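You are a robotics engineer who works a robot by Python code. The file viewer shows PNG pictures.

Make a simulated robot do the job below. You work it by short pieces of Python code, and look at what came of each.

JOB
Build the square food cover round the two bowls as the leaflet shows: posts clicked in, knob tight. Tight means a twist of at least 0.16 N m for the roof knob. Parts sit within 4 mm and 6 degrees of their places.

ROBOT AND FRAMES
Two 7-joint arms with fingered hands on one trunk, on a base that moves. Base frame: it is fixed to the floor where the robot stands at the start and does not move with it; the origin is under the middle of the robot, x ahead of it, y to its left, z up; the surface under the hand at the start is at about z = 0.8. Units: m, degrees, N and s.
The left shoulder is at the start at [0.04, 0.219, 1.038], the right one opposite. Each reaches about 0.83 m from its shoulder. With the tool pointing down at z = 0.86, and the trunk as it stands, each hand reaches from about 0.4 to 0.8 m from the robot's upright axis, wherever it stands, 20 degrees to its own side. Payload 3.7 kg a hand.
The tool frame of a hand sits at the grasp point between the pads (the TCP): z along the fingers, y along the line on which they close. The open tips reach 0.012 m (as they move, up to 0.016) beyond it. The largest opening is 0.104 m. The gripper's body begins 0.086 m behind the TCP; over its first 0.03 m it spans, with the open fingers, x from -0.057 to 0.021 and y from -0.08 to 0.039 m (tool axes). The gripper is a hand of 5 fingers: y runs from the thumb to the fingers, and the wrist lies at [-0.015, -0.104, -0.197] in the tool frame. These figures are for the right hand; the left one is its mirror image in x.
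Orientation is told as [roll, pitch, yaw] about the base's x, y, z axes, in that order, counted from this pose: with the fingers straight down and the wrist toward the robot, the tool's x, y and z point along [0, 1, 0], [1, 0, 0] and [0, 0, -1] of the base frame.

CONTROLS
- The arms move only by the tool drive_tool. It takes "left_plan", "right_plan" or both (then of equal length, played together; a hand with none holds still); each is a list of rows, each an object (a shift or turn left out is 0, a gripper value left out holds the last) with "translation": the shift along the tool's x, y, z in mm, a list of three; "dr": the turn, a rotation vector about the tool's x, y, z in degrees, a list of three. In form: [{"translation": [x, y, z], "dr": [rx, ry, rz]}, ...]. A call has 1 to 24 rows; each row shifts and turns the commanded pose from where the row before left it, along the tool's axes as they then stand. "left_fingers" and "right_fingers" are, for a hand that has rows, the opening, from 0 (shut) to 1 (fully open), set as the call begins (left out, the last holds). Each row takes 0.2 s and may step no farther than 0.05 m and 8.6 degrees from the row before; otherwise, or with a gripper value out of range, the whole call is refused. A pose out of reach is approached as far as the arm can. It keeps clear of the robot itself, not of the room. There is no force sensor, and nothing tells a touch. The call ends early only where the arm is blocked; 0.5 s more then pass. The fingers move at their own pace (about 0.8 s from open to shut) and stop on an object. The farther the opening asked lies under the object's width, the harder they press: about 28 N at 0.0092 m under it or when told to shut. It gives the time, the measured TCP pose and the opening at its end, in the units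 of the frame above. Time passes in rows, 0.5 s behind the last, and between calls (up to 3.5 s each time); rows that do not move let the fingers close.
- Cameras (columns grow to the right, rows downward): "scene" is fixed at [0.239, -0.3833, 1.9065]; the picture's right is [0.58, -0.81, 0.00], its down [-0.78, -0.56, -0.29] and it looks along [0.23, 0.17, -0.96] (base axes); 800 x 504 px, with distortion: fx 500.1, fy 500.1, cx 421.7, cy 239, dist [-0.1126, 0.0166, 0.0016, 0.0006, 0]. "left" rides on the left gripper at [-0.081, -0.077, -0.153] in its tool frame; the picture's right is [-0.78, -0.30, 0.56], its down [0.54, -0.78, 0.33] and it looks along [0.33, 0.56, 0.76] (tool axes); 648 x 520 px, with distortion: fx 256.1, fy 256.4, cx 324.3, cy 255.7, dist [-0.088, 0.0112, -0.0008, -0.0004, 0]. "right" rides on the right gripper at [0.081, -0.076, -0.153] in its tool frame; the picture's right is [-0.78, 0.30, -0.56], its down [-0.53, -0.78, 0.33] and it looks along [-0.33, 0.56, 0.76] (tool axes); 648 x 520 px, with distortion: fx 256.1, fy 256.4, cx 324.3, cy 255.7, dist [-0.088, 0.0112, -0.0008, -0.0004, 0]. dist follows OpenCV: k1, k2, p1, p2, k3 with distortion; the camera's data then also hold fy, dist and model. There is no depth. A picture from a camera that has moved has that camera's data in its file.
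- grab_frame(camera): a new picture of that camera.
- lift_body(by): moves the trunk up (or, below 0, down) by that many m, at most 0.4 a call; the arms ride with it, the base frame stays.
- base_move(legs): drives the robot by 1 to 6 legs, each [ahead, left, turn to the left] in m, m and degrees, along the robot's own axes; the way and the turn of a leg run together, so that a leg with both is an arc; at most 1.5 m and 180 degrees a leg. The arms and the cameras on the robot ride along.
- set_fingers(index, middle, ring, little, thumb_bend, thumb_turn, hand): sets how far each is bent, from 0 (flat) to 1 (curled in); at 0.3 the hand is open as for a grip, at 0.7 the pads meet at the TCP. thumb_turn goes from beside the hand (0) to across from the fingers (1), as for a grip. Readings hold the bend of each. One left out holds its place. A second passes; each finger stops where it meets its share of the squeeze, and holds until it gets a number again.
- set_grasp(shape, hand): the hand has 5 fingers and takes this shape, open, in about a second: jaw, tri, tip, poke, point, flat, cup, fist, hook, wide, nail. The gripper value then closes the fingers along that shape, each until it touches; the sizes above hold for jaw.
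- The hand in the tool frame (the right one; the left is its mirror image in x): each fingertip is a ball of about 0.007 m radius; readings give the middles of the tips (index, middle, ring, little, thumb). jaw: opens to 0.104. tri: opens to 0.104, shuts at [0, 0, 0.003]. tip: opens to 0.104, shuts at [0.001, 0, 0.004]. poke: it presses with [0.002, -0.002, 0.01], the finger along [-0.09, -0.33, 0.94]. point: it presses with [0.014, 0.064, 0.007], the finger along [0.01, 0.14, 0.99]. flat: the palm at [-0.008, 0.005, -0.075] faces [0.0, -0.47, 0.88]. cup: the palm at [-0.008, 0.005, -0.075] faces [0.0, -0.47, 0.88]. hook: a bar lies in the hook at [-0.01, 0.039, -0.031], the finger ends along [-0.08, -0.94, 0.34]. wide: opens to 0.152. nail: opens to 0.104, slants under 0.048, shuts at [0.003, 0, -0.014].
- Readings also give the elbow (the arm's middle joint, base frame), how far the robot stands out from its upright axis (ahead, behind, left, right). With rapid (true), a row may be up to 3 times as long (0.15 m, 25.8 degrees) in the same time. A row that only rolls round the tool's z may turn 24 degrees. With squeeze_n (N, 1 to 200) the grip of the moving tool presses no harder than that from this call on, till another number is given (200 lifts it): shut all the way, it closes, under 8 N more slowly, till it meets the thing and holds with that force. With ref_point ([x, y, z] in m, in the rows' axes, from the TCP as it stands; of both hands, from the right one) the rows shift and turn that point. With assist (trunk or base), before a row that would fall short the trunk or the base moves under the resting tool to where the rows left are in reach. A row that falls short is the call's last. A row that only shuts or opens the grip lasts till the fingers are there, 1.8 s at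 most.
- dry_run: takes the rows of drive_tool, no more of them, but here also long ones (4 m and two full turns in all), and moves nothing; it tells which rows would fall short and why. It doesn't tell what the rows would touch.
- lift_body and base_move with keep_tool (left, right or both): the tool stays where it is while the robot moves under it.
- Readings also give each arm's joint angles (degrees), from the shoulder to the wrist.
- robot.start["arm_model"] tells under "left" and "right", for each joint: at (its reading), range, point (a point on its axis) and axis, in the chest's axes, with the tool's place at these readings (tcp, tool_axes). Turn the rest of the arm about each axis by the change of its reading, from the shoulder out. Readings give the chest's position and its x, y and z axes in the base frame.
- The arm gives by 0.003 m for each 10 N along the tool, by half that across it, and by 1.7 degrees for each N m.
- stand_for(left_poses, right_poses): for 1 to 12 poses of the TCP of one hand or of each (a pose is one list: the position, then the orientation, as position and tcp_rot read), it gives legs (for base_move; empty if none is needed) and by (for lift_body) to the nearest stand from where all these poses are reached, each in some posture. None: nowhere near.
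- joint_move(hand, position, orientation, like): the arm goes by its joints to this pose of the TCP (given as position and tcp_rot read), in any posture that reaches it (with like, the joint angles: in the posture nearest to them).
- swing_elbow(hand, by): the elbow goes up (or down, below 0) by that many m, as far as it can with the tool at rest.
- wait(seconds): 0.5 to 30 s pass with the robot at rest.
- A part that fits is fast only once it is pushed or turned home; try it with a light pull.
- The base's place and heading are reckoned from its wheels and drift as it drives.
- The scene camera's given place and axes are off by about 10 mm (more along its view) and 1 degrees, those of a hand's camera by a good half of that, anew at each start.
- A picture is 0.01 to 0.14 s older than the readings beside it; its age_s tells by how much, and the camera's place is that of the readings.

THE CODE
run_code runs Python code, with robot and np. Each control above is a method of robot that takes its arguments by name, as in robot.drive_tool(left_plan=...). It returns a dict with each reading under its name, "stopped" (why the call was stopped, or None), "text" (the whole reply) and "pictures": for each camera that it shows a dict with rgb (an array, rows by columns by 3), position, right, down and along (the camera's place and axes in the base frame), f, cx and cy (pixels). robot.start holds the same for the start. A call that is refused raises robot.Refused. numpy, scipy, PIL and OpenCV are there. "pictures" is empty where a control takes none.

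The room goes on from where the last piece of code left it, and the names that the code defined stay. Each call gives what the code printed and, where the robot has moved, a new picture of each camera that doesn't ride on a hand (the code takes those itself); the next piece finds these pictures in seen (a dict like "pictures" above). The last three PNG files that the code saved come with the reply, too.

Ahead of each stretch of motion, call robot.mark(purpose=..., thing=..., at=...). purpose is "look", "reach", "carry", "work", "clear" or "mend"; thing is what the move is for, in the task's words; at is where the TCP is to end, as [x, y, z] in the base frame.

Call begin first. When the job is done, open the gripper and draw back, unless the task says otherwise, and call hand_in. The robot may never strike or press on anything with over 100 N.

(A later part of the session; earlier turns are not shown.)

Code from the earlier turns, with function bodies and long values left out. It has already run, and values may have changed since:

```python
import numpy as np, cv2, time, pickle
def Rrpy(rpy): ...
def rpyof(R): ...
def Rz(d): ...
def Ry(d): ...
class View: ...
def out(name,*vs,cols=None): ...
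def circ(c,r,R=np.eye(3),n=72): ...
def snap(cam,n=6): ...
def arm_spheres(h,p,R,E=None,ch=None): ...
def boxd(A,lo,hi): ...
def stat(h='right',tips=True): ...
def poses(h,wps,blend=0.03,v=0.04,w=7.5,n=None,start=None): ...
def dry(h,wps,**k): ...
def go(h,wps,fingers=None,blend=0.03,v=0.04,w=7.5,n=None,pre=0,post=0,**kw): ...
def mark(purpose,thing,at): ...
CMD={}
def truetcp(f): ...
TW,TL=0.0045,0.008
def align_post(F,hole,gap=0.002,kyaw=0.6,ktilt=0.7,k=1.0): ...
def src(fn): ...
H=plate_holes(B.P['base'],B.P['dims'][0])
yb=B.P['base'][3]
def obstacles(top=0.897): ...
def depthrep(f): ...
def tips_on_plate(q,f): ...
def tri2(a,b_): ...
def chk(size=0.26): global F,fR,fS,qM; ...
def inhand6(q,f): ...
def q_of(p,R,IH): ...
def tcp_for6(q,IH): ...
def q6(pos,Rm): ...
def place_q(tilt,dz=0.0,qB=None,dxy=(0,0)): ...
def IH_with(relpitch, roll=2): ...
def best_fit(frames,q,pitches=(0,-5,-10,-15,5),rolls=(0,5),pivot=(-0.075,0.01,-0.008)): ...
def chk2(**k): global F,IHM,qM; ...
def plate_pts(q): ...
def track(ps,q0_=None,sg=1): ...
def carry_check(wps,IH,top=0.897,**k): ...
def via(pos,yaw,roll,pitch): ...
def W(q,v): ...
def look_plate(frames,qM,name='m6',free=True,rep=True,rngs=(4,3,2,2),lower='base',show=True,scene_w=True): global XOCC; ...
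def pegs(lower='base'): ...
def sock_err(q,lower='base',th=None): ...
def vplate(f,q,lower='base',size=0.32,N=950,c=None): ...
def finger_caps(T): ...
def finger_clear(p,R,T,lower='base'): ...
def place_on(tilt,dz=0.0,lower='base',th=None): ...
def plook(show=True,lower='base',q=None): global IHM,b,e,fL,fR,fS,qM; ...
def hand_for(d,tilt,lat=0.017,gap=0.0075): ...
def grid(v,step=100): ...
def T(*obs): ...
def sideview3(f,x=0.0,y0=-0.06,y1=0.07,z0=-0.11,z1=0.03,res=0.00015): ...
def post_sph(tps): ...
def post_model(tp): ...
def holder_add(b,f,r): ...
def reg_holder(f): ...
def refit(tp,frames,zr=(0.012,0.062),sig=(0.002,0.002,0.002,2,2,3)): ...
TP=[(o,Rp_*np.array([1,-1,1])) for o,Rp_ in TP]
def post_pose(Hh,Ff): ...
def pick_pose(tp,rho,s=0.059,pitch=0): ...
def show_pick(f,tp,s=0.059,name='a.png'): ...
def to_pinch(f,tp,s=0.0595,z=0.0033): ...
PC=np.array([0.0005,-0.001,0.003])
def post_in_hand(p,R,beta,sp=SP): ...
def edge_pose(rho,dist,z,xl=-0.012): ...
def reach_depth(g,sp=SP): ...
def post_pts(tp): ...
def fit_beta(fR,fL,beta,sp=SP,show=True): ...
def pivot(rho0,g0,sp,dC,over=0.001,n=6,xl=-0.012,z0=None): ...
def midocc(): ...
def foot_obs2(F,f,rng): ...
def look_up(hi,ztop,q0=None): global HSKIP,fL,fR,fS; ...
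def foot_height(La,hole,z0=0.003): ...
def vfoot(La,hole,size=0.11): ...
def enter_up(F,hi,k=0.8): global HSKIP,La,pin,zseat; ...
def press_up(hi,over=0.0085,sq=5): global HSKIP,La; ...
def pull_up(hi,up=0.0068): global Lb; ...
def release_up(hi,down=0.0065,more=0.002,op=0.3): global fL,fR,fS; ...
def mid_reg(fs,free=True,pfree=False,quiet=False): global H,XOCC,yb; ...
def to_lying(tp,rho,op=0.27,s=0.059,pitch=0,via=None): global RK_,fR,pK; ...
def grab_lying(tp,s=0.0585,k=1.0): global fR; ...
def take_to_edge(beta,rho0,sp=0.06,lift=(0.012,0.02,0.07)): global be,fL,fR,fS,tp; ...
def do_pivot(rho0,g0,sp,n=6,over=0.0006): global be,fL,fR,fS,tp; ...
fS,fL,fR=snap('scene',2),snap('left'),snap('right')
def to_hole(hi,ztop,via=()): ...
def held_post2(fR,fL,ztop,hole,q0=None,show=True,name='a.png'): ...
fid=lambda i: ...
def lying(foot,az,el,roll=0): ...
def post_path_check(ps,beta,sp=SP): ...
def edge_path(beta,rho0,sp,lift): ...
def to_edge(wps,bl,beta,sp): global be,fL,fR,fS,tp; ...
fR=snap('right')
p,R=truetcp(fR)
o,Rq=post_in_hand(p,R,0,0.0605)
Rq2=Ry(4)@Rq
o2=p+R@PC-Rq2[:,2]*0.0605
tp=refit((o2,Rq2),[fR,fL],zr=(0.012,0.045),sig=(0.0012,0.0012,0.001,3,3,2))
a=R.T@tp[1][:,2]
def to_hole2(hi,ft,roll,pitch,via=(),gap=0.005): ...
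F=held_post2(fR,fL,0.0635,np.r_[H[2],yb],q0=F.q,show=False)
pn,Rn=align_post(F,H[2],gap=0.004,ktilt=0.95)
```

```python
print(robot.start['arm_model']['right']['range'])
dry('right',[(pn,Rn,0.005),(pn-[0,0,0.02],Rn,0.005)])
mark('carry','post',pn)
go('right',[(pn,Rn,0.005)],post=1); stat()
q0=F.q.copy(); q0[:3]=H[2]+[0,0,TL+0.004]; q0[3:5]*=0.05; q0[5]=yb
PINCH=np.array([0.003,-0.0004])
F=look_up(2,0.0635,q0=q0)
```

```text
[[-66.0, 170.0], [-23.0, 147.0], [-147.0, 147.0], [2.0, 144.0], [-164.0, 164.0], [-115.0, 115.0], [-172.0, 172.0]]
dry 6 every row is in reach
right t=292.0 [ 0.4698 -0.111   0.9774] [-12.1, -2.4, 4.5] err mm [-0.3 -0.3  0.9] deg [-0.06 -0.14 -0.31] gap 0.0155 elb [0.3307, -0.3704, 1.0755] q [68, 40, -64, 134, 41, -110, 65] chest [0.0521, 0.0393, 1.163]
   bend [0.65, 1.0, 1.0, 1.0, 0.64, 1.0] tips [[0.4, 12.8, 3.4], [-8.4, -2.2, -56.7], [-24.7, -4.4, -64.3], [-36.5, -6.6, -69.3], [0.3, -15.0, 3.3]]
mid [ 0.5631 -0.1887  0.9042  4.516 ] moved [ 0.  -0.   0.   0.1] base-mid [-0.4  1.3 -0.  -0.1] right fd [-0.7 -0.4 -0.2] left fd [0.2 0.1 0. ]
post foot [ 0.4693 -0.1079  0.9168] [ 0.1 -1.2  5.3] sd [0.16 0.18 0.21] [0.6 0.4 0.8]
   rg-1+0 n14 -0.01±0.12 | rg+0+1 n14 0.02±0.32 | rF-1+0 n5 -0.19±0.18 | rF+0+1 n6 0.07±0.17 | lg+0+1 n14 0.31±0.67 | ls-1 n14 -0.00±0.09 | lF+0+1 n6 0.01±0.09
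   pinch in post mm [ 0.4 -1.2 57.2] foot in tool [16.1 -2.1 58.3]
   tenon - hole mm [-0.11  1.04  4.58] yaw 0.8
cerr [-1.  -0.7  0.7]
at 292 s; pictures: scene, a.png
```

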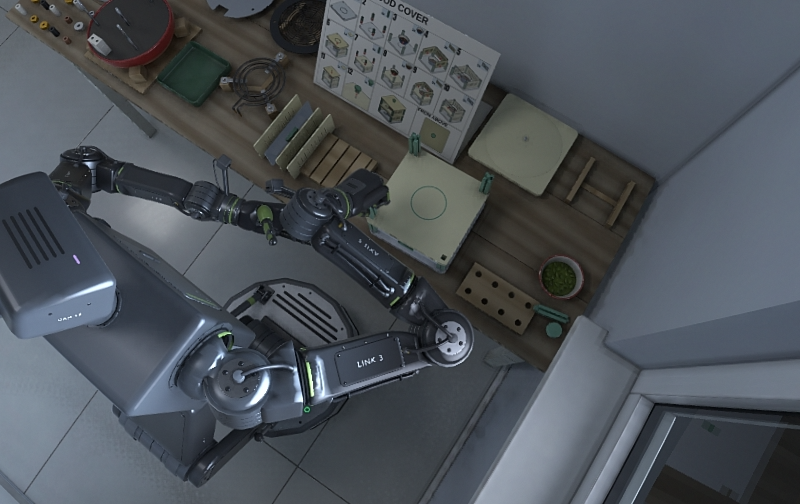

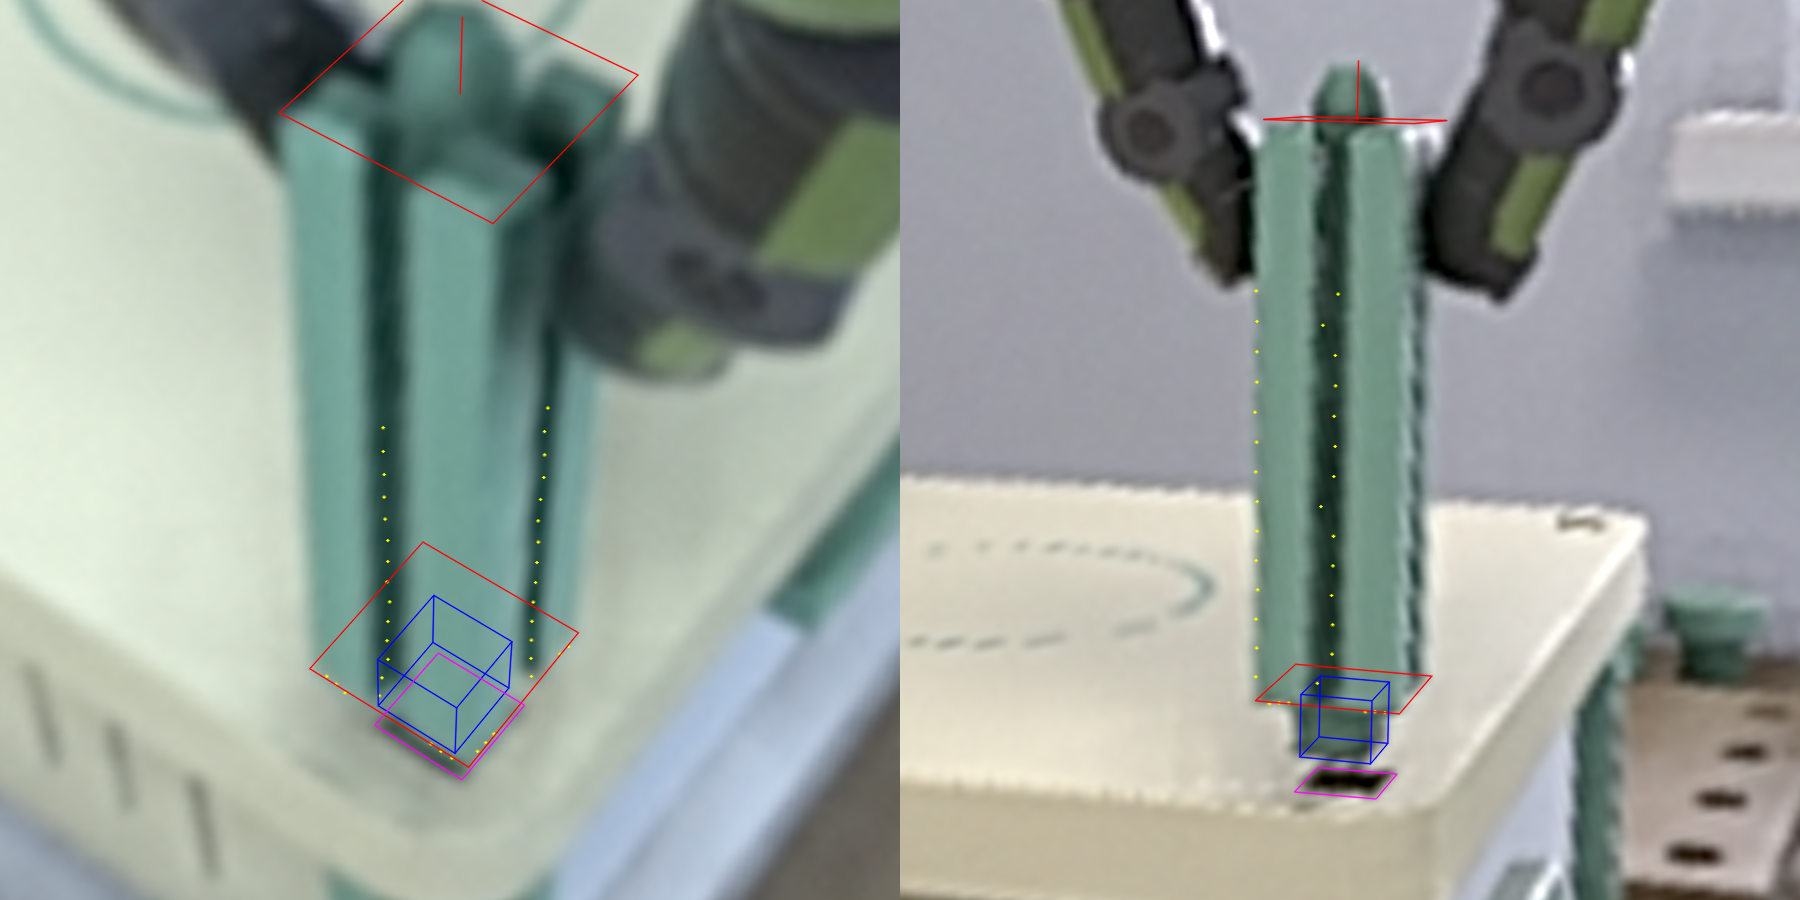

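```python
F.q[0]+=0.0004
ok=enter_up(F,2,k=0.8); print(ok)
if ok: press_up(2,over=0.008,sq=6)
```

```text
right t=293.0 [ 0.4701 -0.1123  0.9667] [-12.1, -2.4, 4.6] err mm [ 0.2 -0.8  0.8] deg [-0.06 -0.14 -0.21] gap 0.0155 elb [0.3268, -0.378, 1.0935] q [72, 42, -72, 134, 42, -106, 69] chest [0.0517, 0.0382, 1.1635]
foot above plate mm 1.7 [ 0.2 -0.5  5.7] n [14, 14, 6]
True
right t=294.1 [ 0.4708 -0.1105  0.9614] [-11.9, -2.9, 4.7] err mm [0.9 1.  5.5] deg [ 0.18 -0.62 -0.1 ] gap 0.0133 elb [0.3256, -0.381, 1.0881] q [71, 42, -72, 134, 40, -105, 69] chest [0.0497, 0.0396, 1.1634]
   bend [0.64, 1.0, 1.0, 1.0, 0.64, 1.0] tips [[0.4, 12.8, 3.4], [-8.1, -1.4, -57.8], [-24.4, -5.1, -64.9], [-37.4, -5.4, -69.5], [0.3, -15.0, 3.3]]
foot above plate mm 1.2 [-0.   0.3  6. ]
at 294 s; pictures: scene, b.png
```

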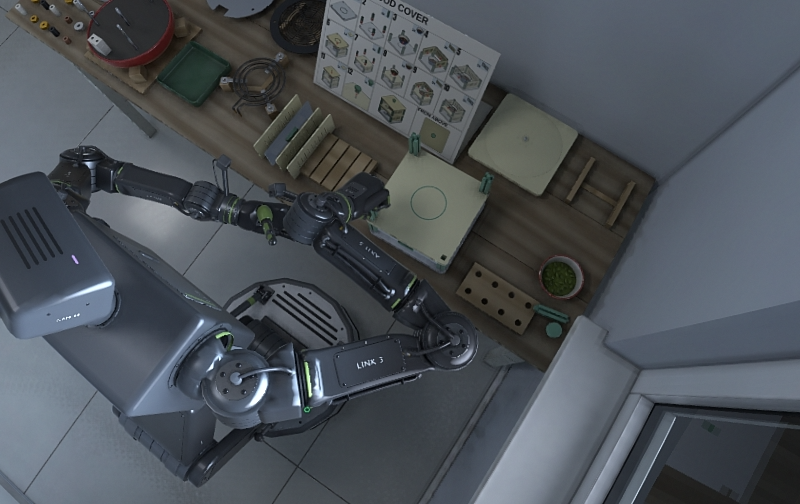

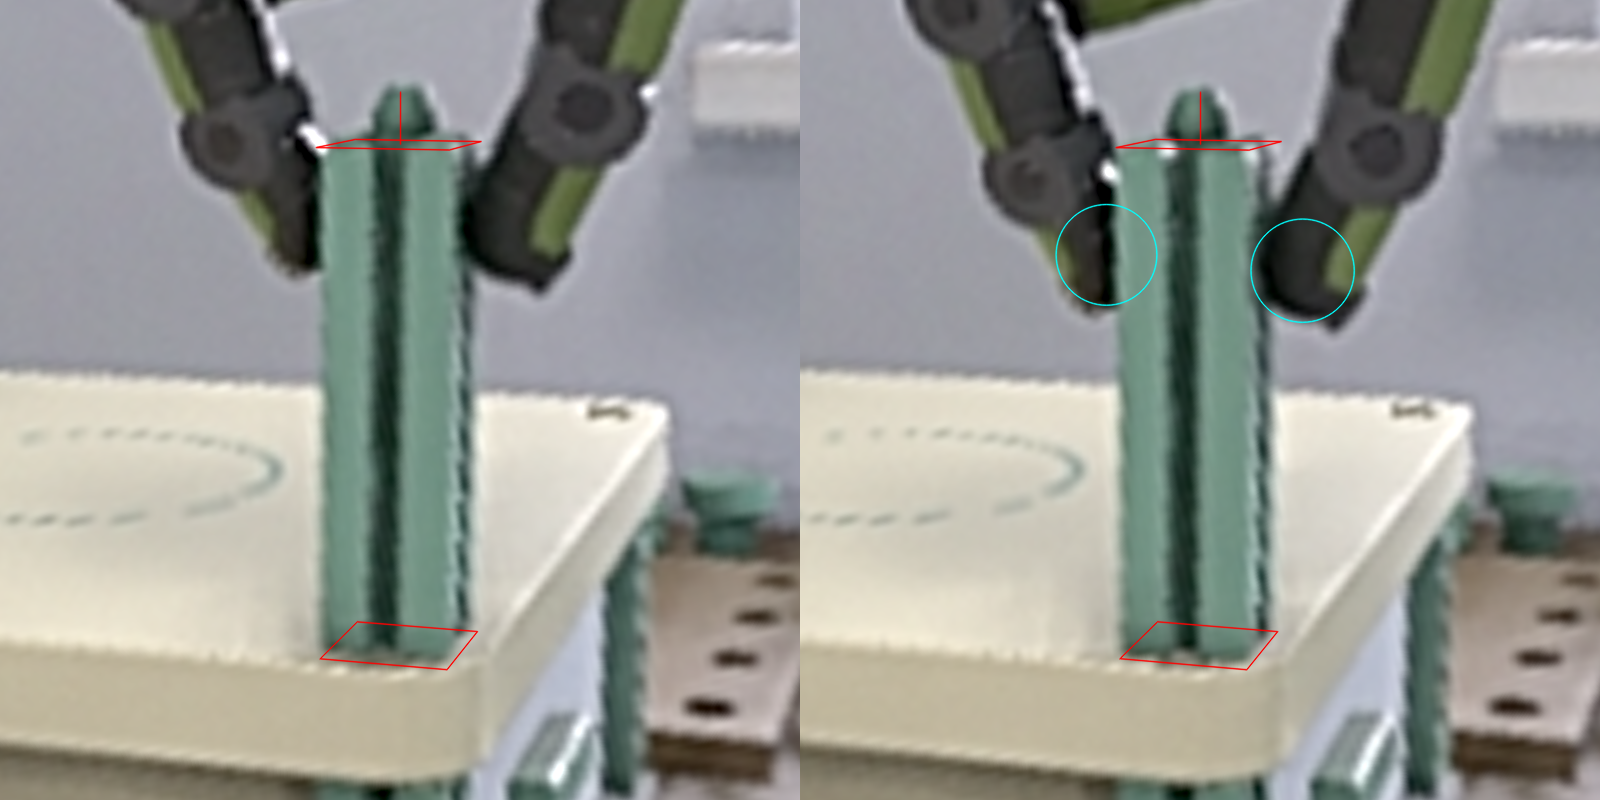

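```python
pull_up(2,0.008)
```

```text
right t=295.0 [ 0.4693 -0.1111  0.9637] [-12.1, -2.5, 4.6] err mm [-0.6  0.4 -0.2] deg [-0.05 -0.24 -0.21] gap 0.0126 elb [0.3255, -0.381, 1.0897] q [71, 42, -72, 134, 42, -106, 69] chest [0.0513, 0.0395, 1.1625]
rise mm: post top 0.9 foot 1.2 plate corners [-0.1, 0.2, 1.1, 0.9] static 0.2 -0.2
at 295 s; pictures: scene, a.png
```

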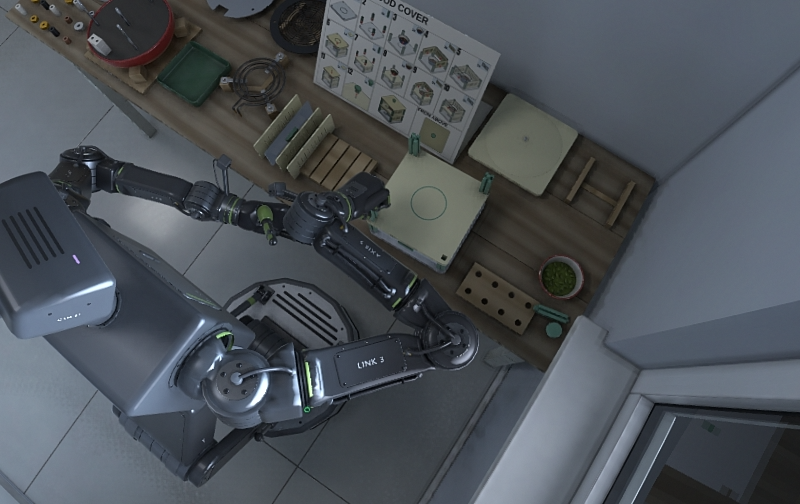

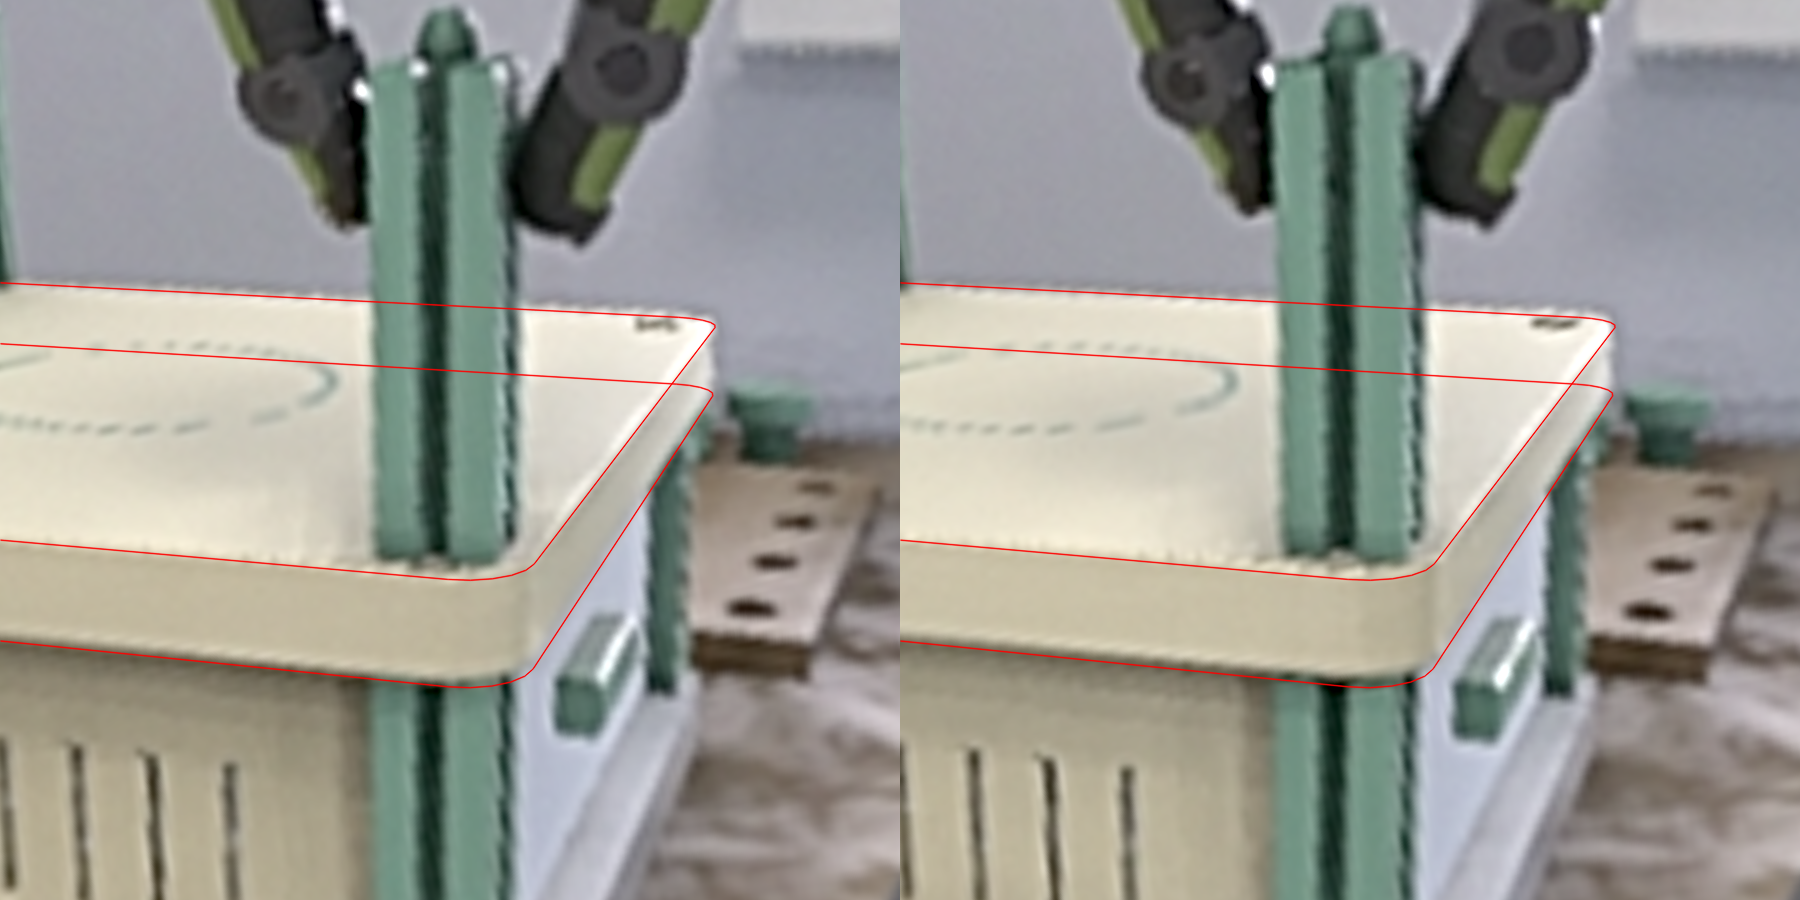

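```python
pull_up(2,0.0016)
```

```text
right t=295.6 [ 0.4698 -0.1111  0.9663] [-12.1, -2.5, 4.6] err mm [-0.1  0.4  0.8] deg [-0.05 -0.24 -0.21] gap 0.0126 elb [0.3231, -0.3788, 1.0944] q [72, 42, -71, 134, 42, -106, 69] chest [0.0516, 0.0395, 1.1625]
rise mm: post top 3.3 foot 3.8 plate corners [-0.2, 0.4, nan, 3.2] static 0.4 -0.3
at 296 s; pictures: scene, a.png
```

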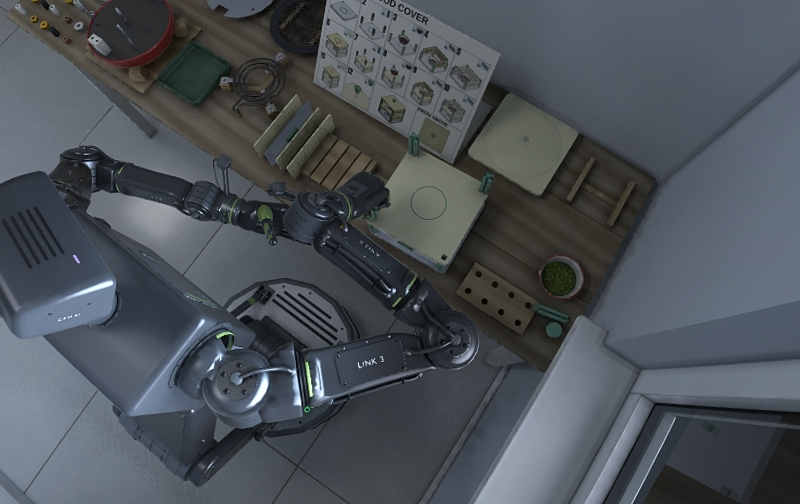

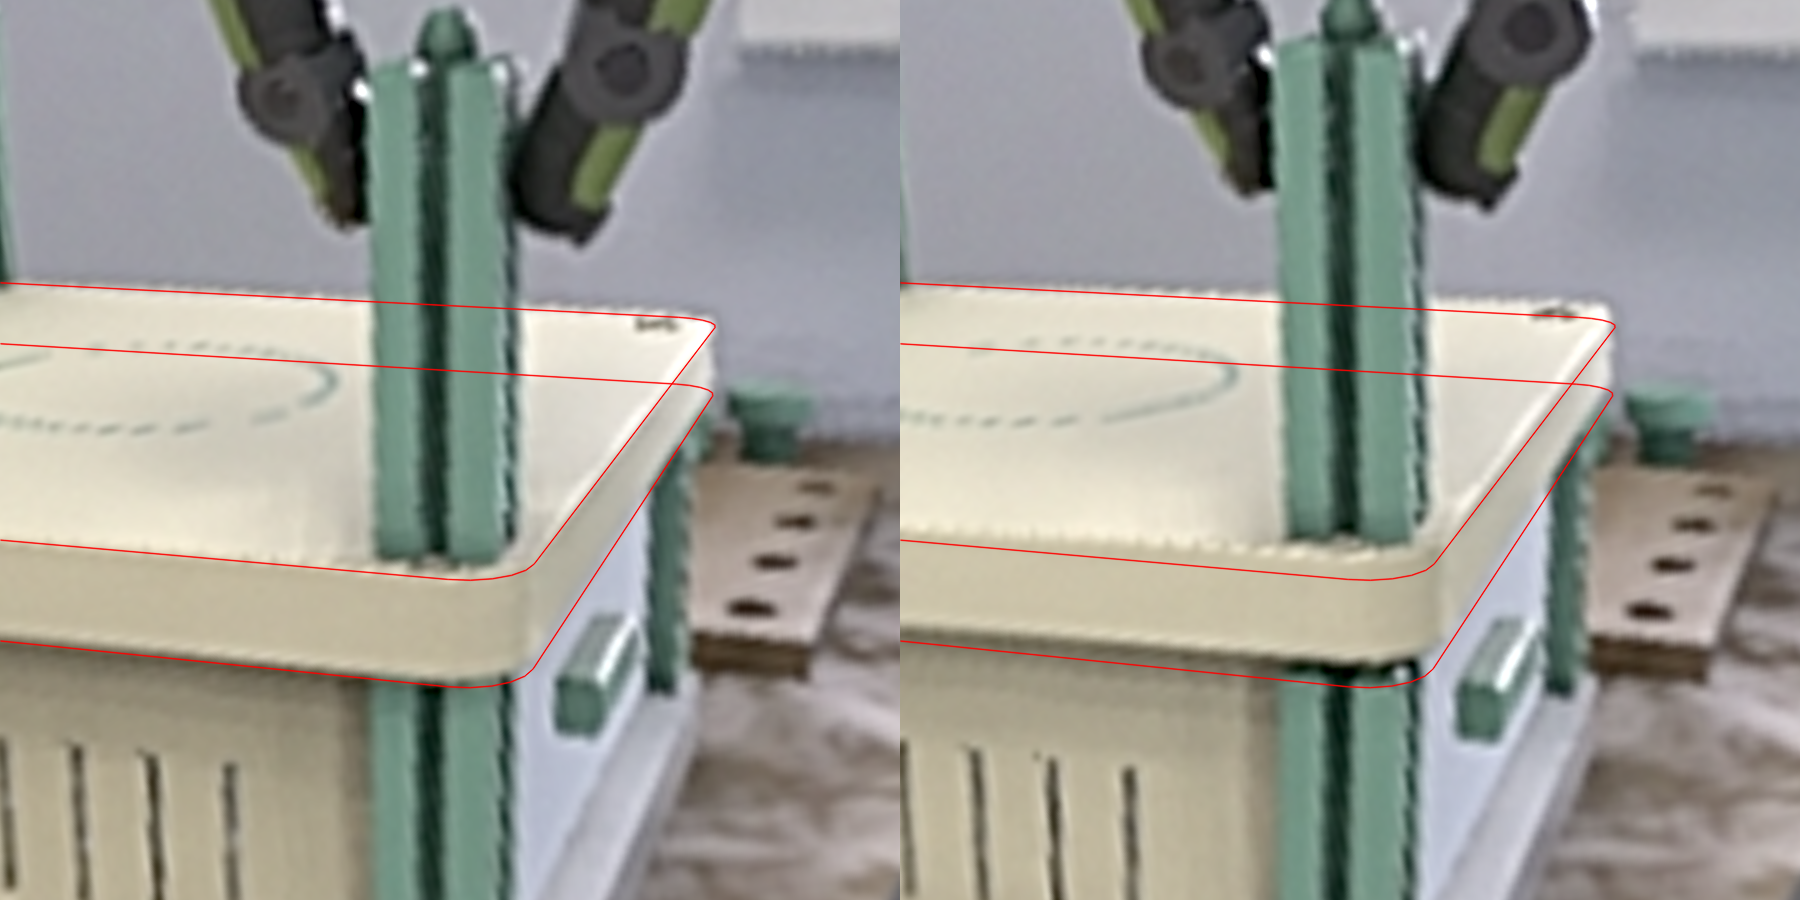

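```python
release_up(2)
```

```text
right t=296.7 [ 0.4702 -0.112   0.962 ] [-12.0, -2.6, 4.6] err mm [ 0.3 -0.5  3. ] deg [ 0.06 -0.33 -0.2 ] gap 0.0127 elb [0.3275, -0.3804, 1.0947] q [72, 43, -73, 134, 42, -105, 70] chest [0.0507, 0.0402, 1.1611]
right t=297.5 [ 0.4696 -0.1129  0.9573] [-12.0, -2.4, 4.7] err mm [-0.3 -1.4  0.3] deg [ 0.04 -0.13 -0.1 ] gap 0.0287 elb [0.3245, -0.3784, 1.0916] q [72, 42, -73, 134, 41, -105, 70] chest [0.051, 0.0399, 1.1611]
   bend [0.58, 0.99, 1.0, 1.0, 0.58, 1.0] tips [[0.1, 22.5, 4.2], [-8.5, -4.0, -56.4], [-25.2, -5.0, -64.1], [-36.5, -6.9, -69.7], [0.0, -23.6, 3.4]]
mid [ 0.5631 -0.1888  0.9042  4.6963] moved [-0.  -0.1  0.   0.2] base-mid [ 0.6  0.9 -0.  -0.1] right fd [-0.  -0.   0.4] left fd [ 0.6 -0.3 -0.3]
tips from post axis mm [23.1 23.9]
at 297 s; pictures: scene, a.png
```

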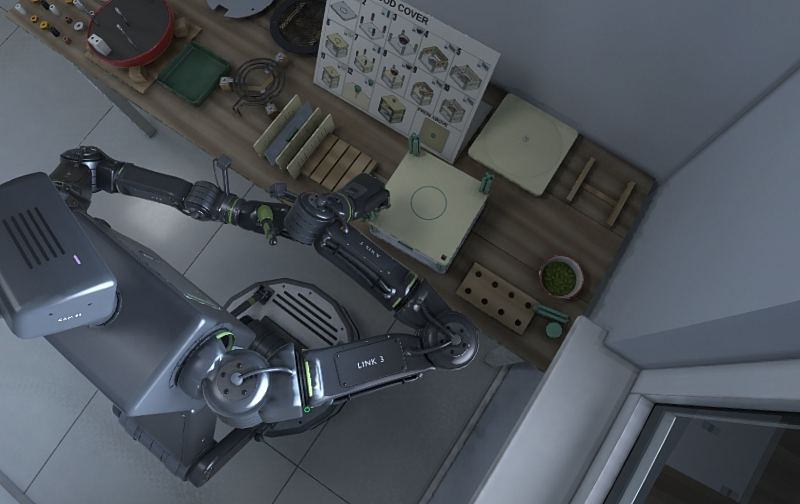

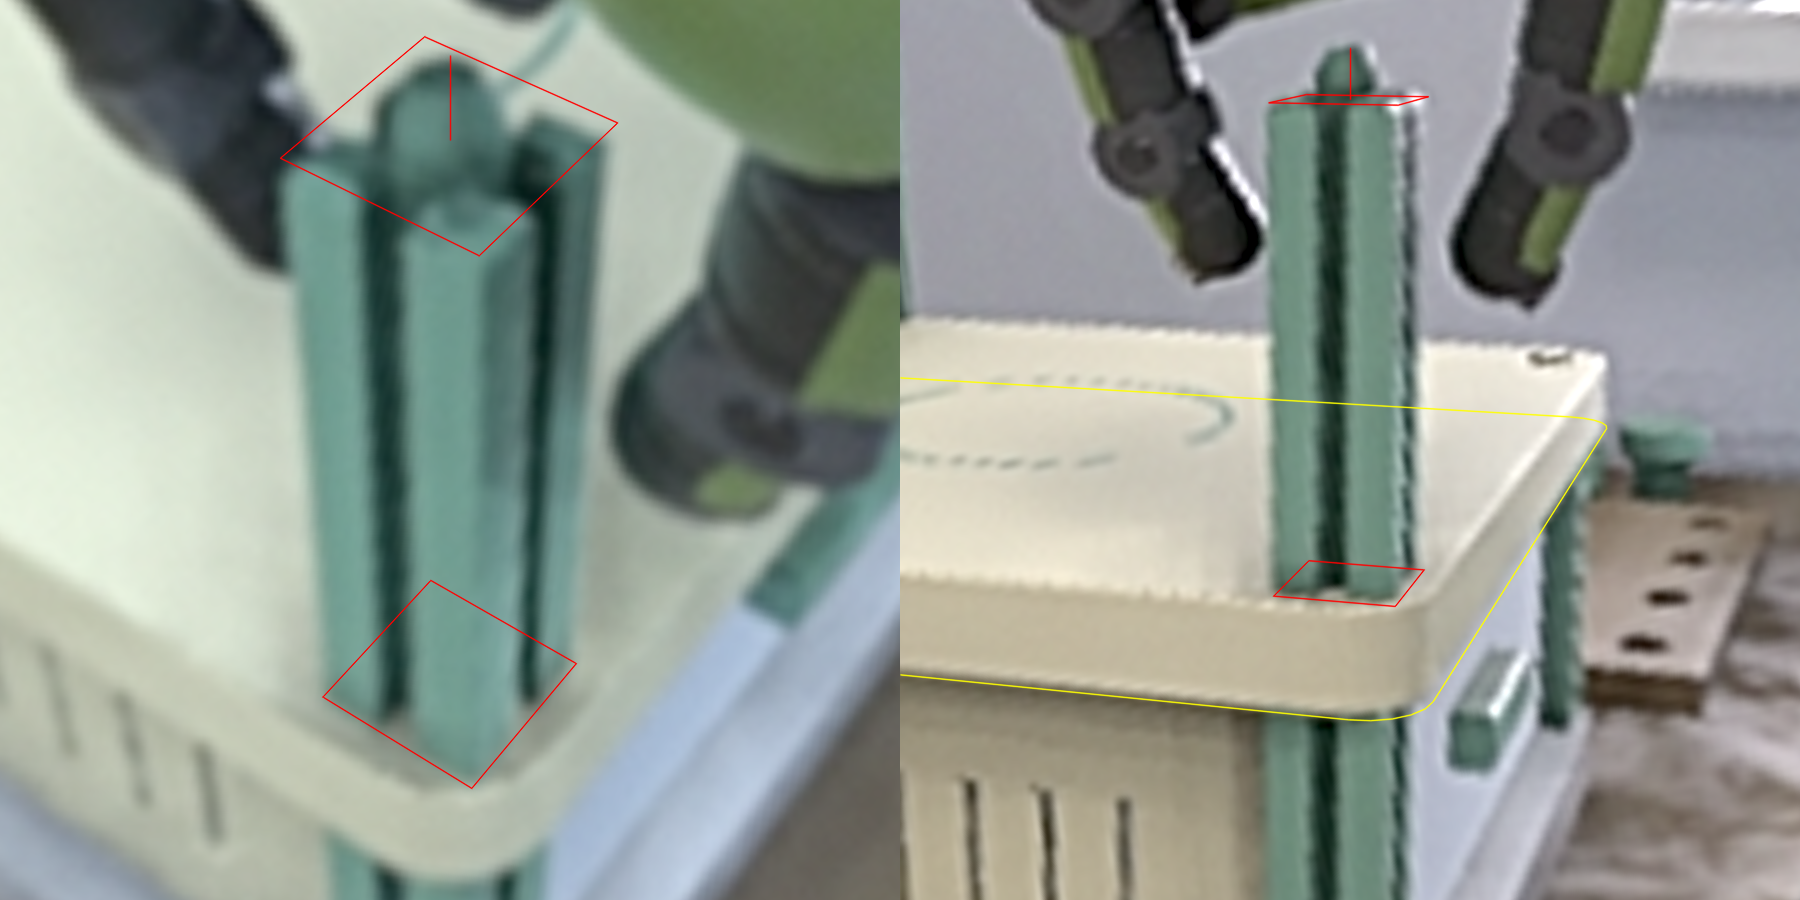

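```python
fS=snap('scene',8); mid_reg([fS],free=False,quiet=True)
t4=lying([0.5262,-0.5035,0.8195],14.3,-8.3)
c=t4[0]+t4[1][:,2]*0.035
out('a.png',View(fS,c,0.17,950,sharp=0.8).lines(post_model(t4)).line(circ([0.507,-0.559,0.8265],0.0175),(255,255,0)).line(circ([0.6121,-0.5112,0.839],0.0505),(255,255,0)),View(fS,c,0.17,950,sharp=0.8))
out('b.png',*[View(fid(i),c,0.15,640,sharp=0.8).lines(post_model(t4)).line(circ([0.507,-0.559,0.8265],0.0175),(255,255,0)).line(circ([0.6121,-0.5112,0.839],0.0505),(255,255,0)) for i in (340,343,317)])
```

```text
at 297 s; pictures: a.png, b.png
```

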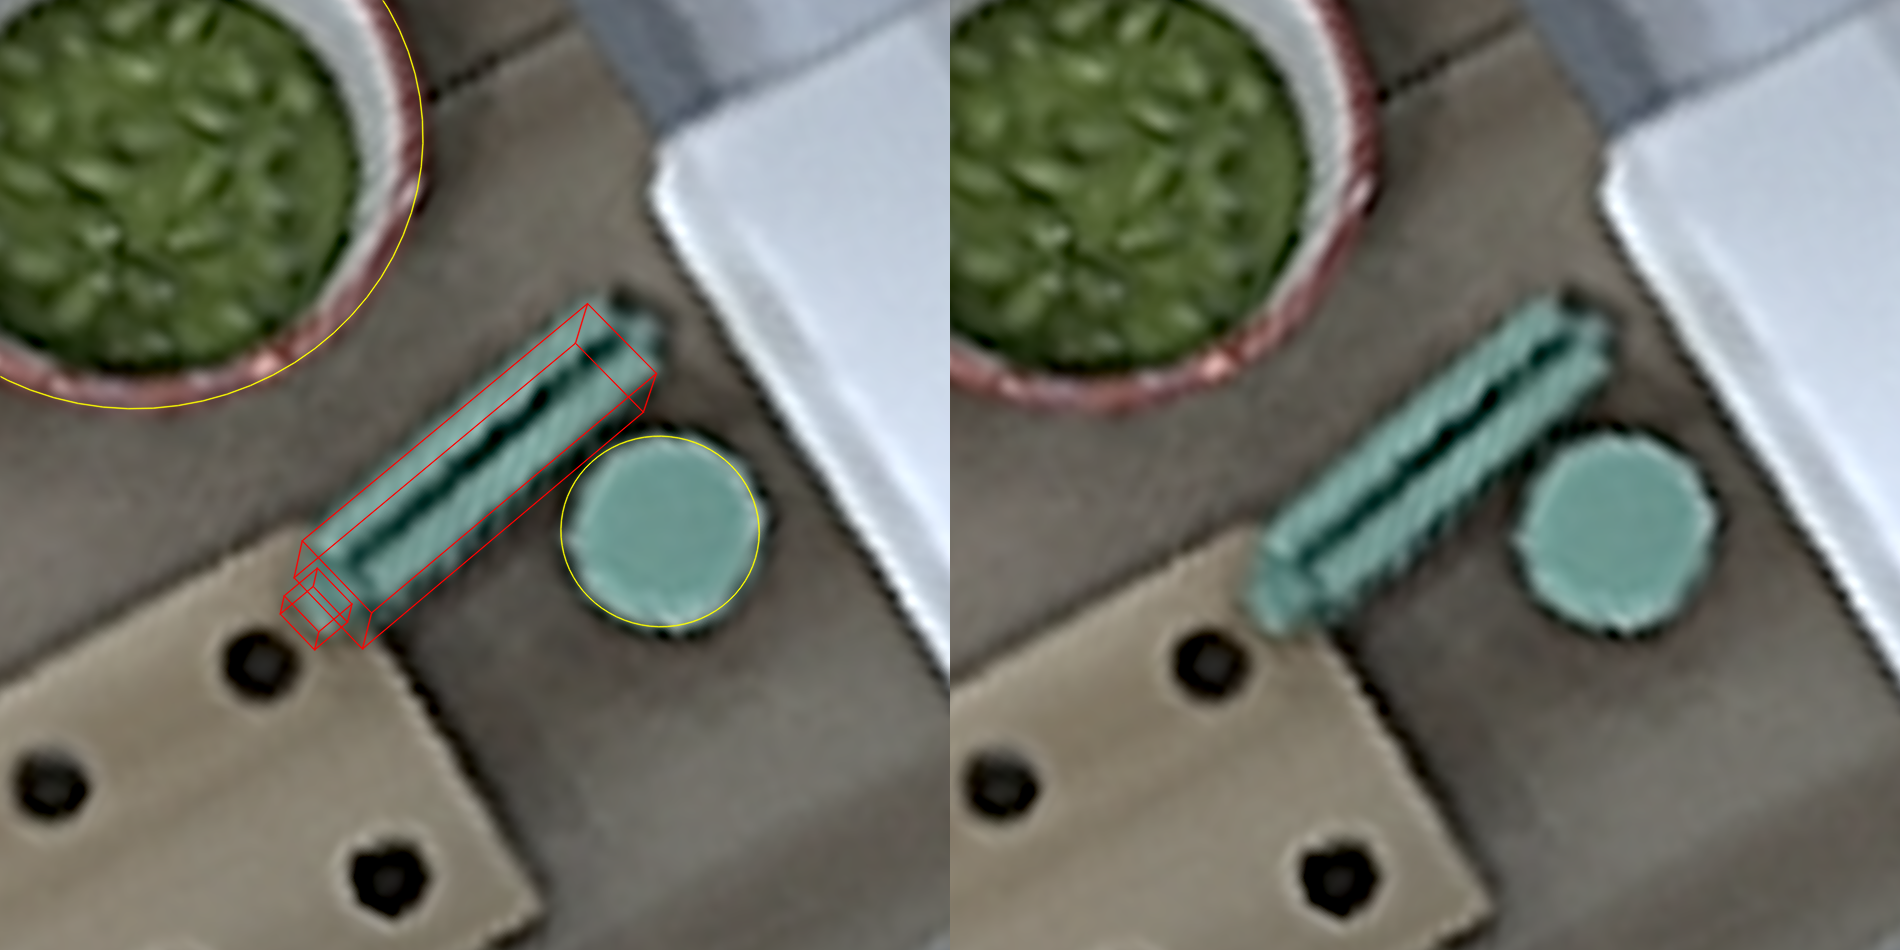

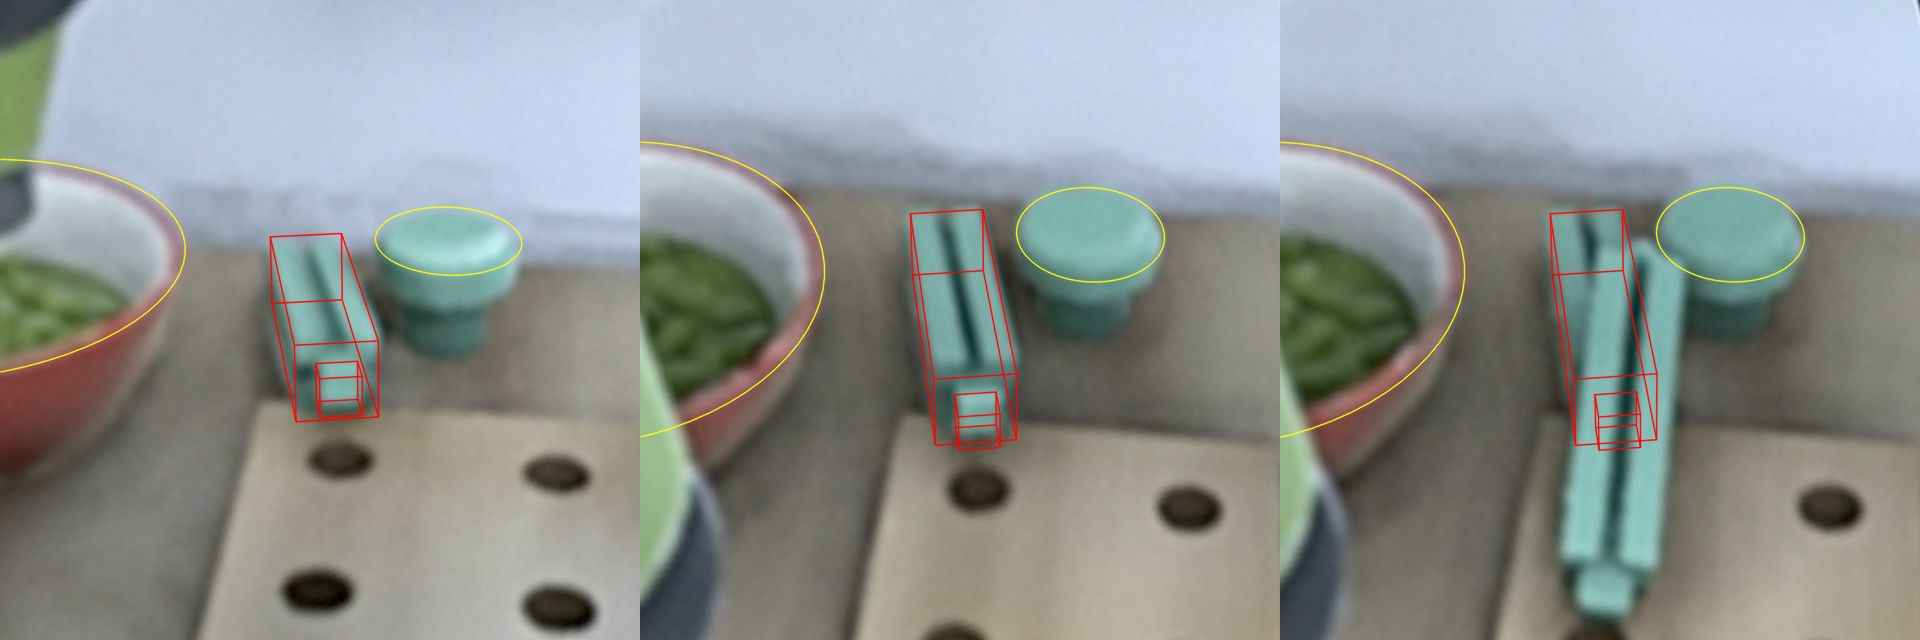

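```python
TP[3]=lying([0.5268,-0.5058,0.8192],14.3,-8.3)
def fing(p,R,yt):
    seg=[((0,yt,4,7),(0,yt+11,-7,7)),((0,yt+11,-7,7),(0,yt+18,-31,8)),((0,-yt,3,7.5),(0,-yt-13,-18,8.5)),((0,-yt-13,-18,8.5),(0,-yt-22,-50,10)),((0,yt+2,8,3),(0,yt+2,8,3)),((0,-yt-3,8,3),(0,-yt-3,8,3))]
    A=np.array([np.array(a)*(1-t)+np.array(b_)*t for a,b_ in seg for t in np.linspace(0,1,8)])/1000
    return np.c_[p+A[:,:3]@R.T,A[:,3]]
def d_bowl(A,c=(0.6121,-0.5112),zr=0.8375,r=0.049):
    rr=np.linalg.norm(A[:,:2]-c,axis=1); d=[np.hypot(rr-r_,A[:,2]-z_)-A[:,3]-0.0015 for r_,z_ in [(r,zr),(0.047,0.83),(0.044,0.82),(0.038,0.81),(0.03,0.802)]]
    return np.min(d)
def d_knob(A,c=(0.507,-0.56)):
    rr=np.linalg.norm(A[:,:2]-c,axis=1); return (np.hypot(np.maximum(rr-0.018,0),np.maximum(A[:,2]-0.8265,0))-A[:,3]).min()
for s in(0.008,0.014):
  for rho in(-10,-20,-30):
    for pitch in(0,-6):
        p,R=pick_pose(TP[3],rho,s,pitch); As=[fing(p-R[:,2]*t,R,17.5) for t in np.linspace(0,0.04,9)]
        Ar=arm_spheres('right',p,R)
        print(s,rho,pitch,'bowl %.1f knob %.1f holder %.1f sill %.0f'%(1000*min(d_bowl(A) for A in As),1000*min(d_knob(A) for A in As),1000*min(boxd(A,[0.455,-0.508,0.8],[0.537,-0.34,0.81]) for A in As),1000*boxd(Ar,*obstacles()['sill'])))
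```

```text
0.008 -10 0 bowl -3.5 knob 16.4 holder 4.3 sill -2
0.008 -10 -6 bowl -0.7 knob 15.8 holder 4.4 sill -14
0.008 -20 0 bowl -2.0 knob 17.0 holder 4.4 sill 25
0.008 -20 -6 bowl 0.7 knob 16.4 holder 4.7 sill 14
0.008 -30 0 bowl -0.6 knob 17.0 holder 4.5 sill 53
0.008 -30 -6 bowl 2.3 knob 16.2 holder 5.0 sill 42
0.014 -10 0 bowl -5.6 knob 10.7 holder 6.9 sill -7
0.014 -10 -6 bowl -2.6 knob 9.9 holder 7.6 sill -20
0.014 -20 0 bowl -4.6 knob 11.5 holder 7.0 sill 20
0.014 -20 -6 bowl -1.7 knob 10.9 holder 7.5 sill 8
0.014 -30 0 bowl -3.5 knob 11.5 holder 7.2 sill 48
0.014 -30 -6 bowl -0.5 knob 10.7 holder 7.4 sill 37
at 297 s; pictures: none, as the robot has not moved
```

```python
pK,RK_=pick_pose(TP[3],-32,0.008,-6); pK=pK-RK_[:,1]*0.001; p0,Rc_=CMD['right']
wps=[(np.r_[p0[:2],1.004],Rc_,0.018),(np.array([0.50,-0.30,0.995]),Rrpy([-14,-3,6]),0.05),(np.array([0.515,-0.44,0.935]),Rrpy([-22,-5,10]),0.05),(pK-RK_[:,2]*0.05+[0,0,0.002],RK_,0.04),(pK-RK_[:,2]*0.022,RK_,0.014)]
bl=[0.008,0.05,0.04,0.015]; ps=poses('right',wps,blend=bl)
o=post_path_check(ps,0,0.0); print((o[:,2:]*1000).round(0).T)
dry('right',wps,blend=bl)
print(pK,rpyof(RK_))
```

```text
15 rows; min clearance post-tower 0.052 post-holder 0.017 hand-tower 0.052 hand-posts 0.006 sill 0.058 left 0.083
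[[ 52.  69.  86.  86.  84.  81.  73.  76.  96. 122. 104.  90.  87.  86.  86.]
 [  6.  16.  27.  50.  86.  79.  76.  89. 114. 146. 166. 182. 191. 197. 201.]
 [417. 418. 416. 370. 324. 277. 231. 188. 147. 108.  87.  73.  64.  60.  58.]
 [ 83.  94. 108. 141. 159. 185. 213. 235. 252. 269. 275. 282. 288. 293. 296.]]
dry 15 every row is in reach
[ 0.5271 -0.5123  0.8205] [-32.1416  -5.0857  17.4879]
at 297 s; pictures: scene
```

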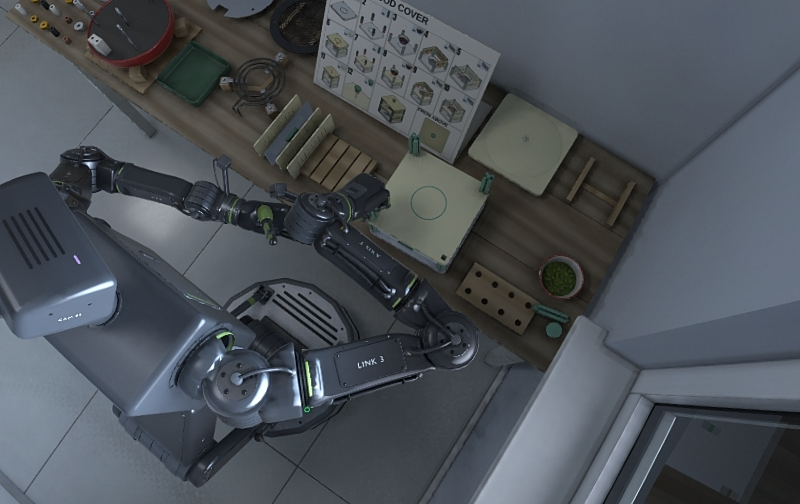

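```python
mark('mend','post',pK)
go('right',wps,blend=bl); stat('right')
fR=snap('right'); reg_holder(fR); d=show_pick(fR,TP[3],0.008)
```

```text
right t=301.7 [ 0.5238 -0.5022  0.8394] [-32.1, -5.1, 17.4] err mm [ 1.8 -0.6  0.4] deg [ 0.04 -0.   -0.08] gap 0.0326 elb [0.1236, -0.4948, 1.1405] q [50, 86, -77, 100, 25, -28, 31] chest [0.051, 0.0383, 1.1591]
   bend [0.58, 0.93, 0.95, 0.96, 0.57, 1.0] tips [[0.8, 23.0, 4.0], [-8.6, -3.3, -47.8], [-24.9, -7.8, -56.2], [-36.8, -9.1, -62.1], [0.0, -23.6, 3.4]]
fd [-1.   0.5 -1.1] [ 0. -0. -0.] holes 4 [] 0 cerr [ 0.8 -0.  -0.7]
pinch point in tool mm [-0.2  0.3 24.2] axis [-0.76 -0.07  0.64] side [-0.   -0.99 -0.1 ]
at 302 s; pictures: scene, a.png
```

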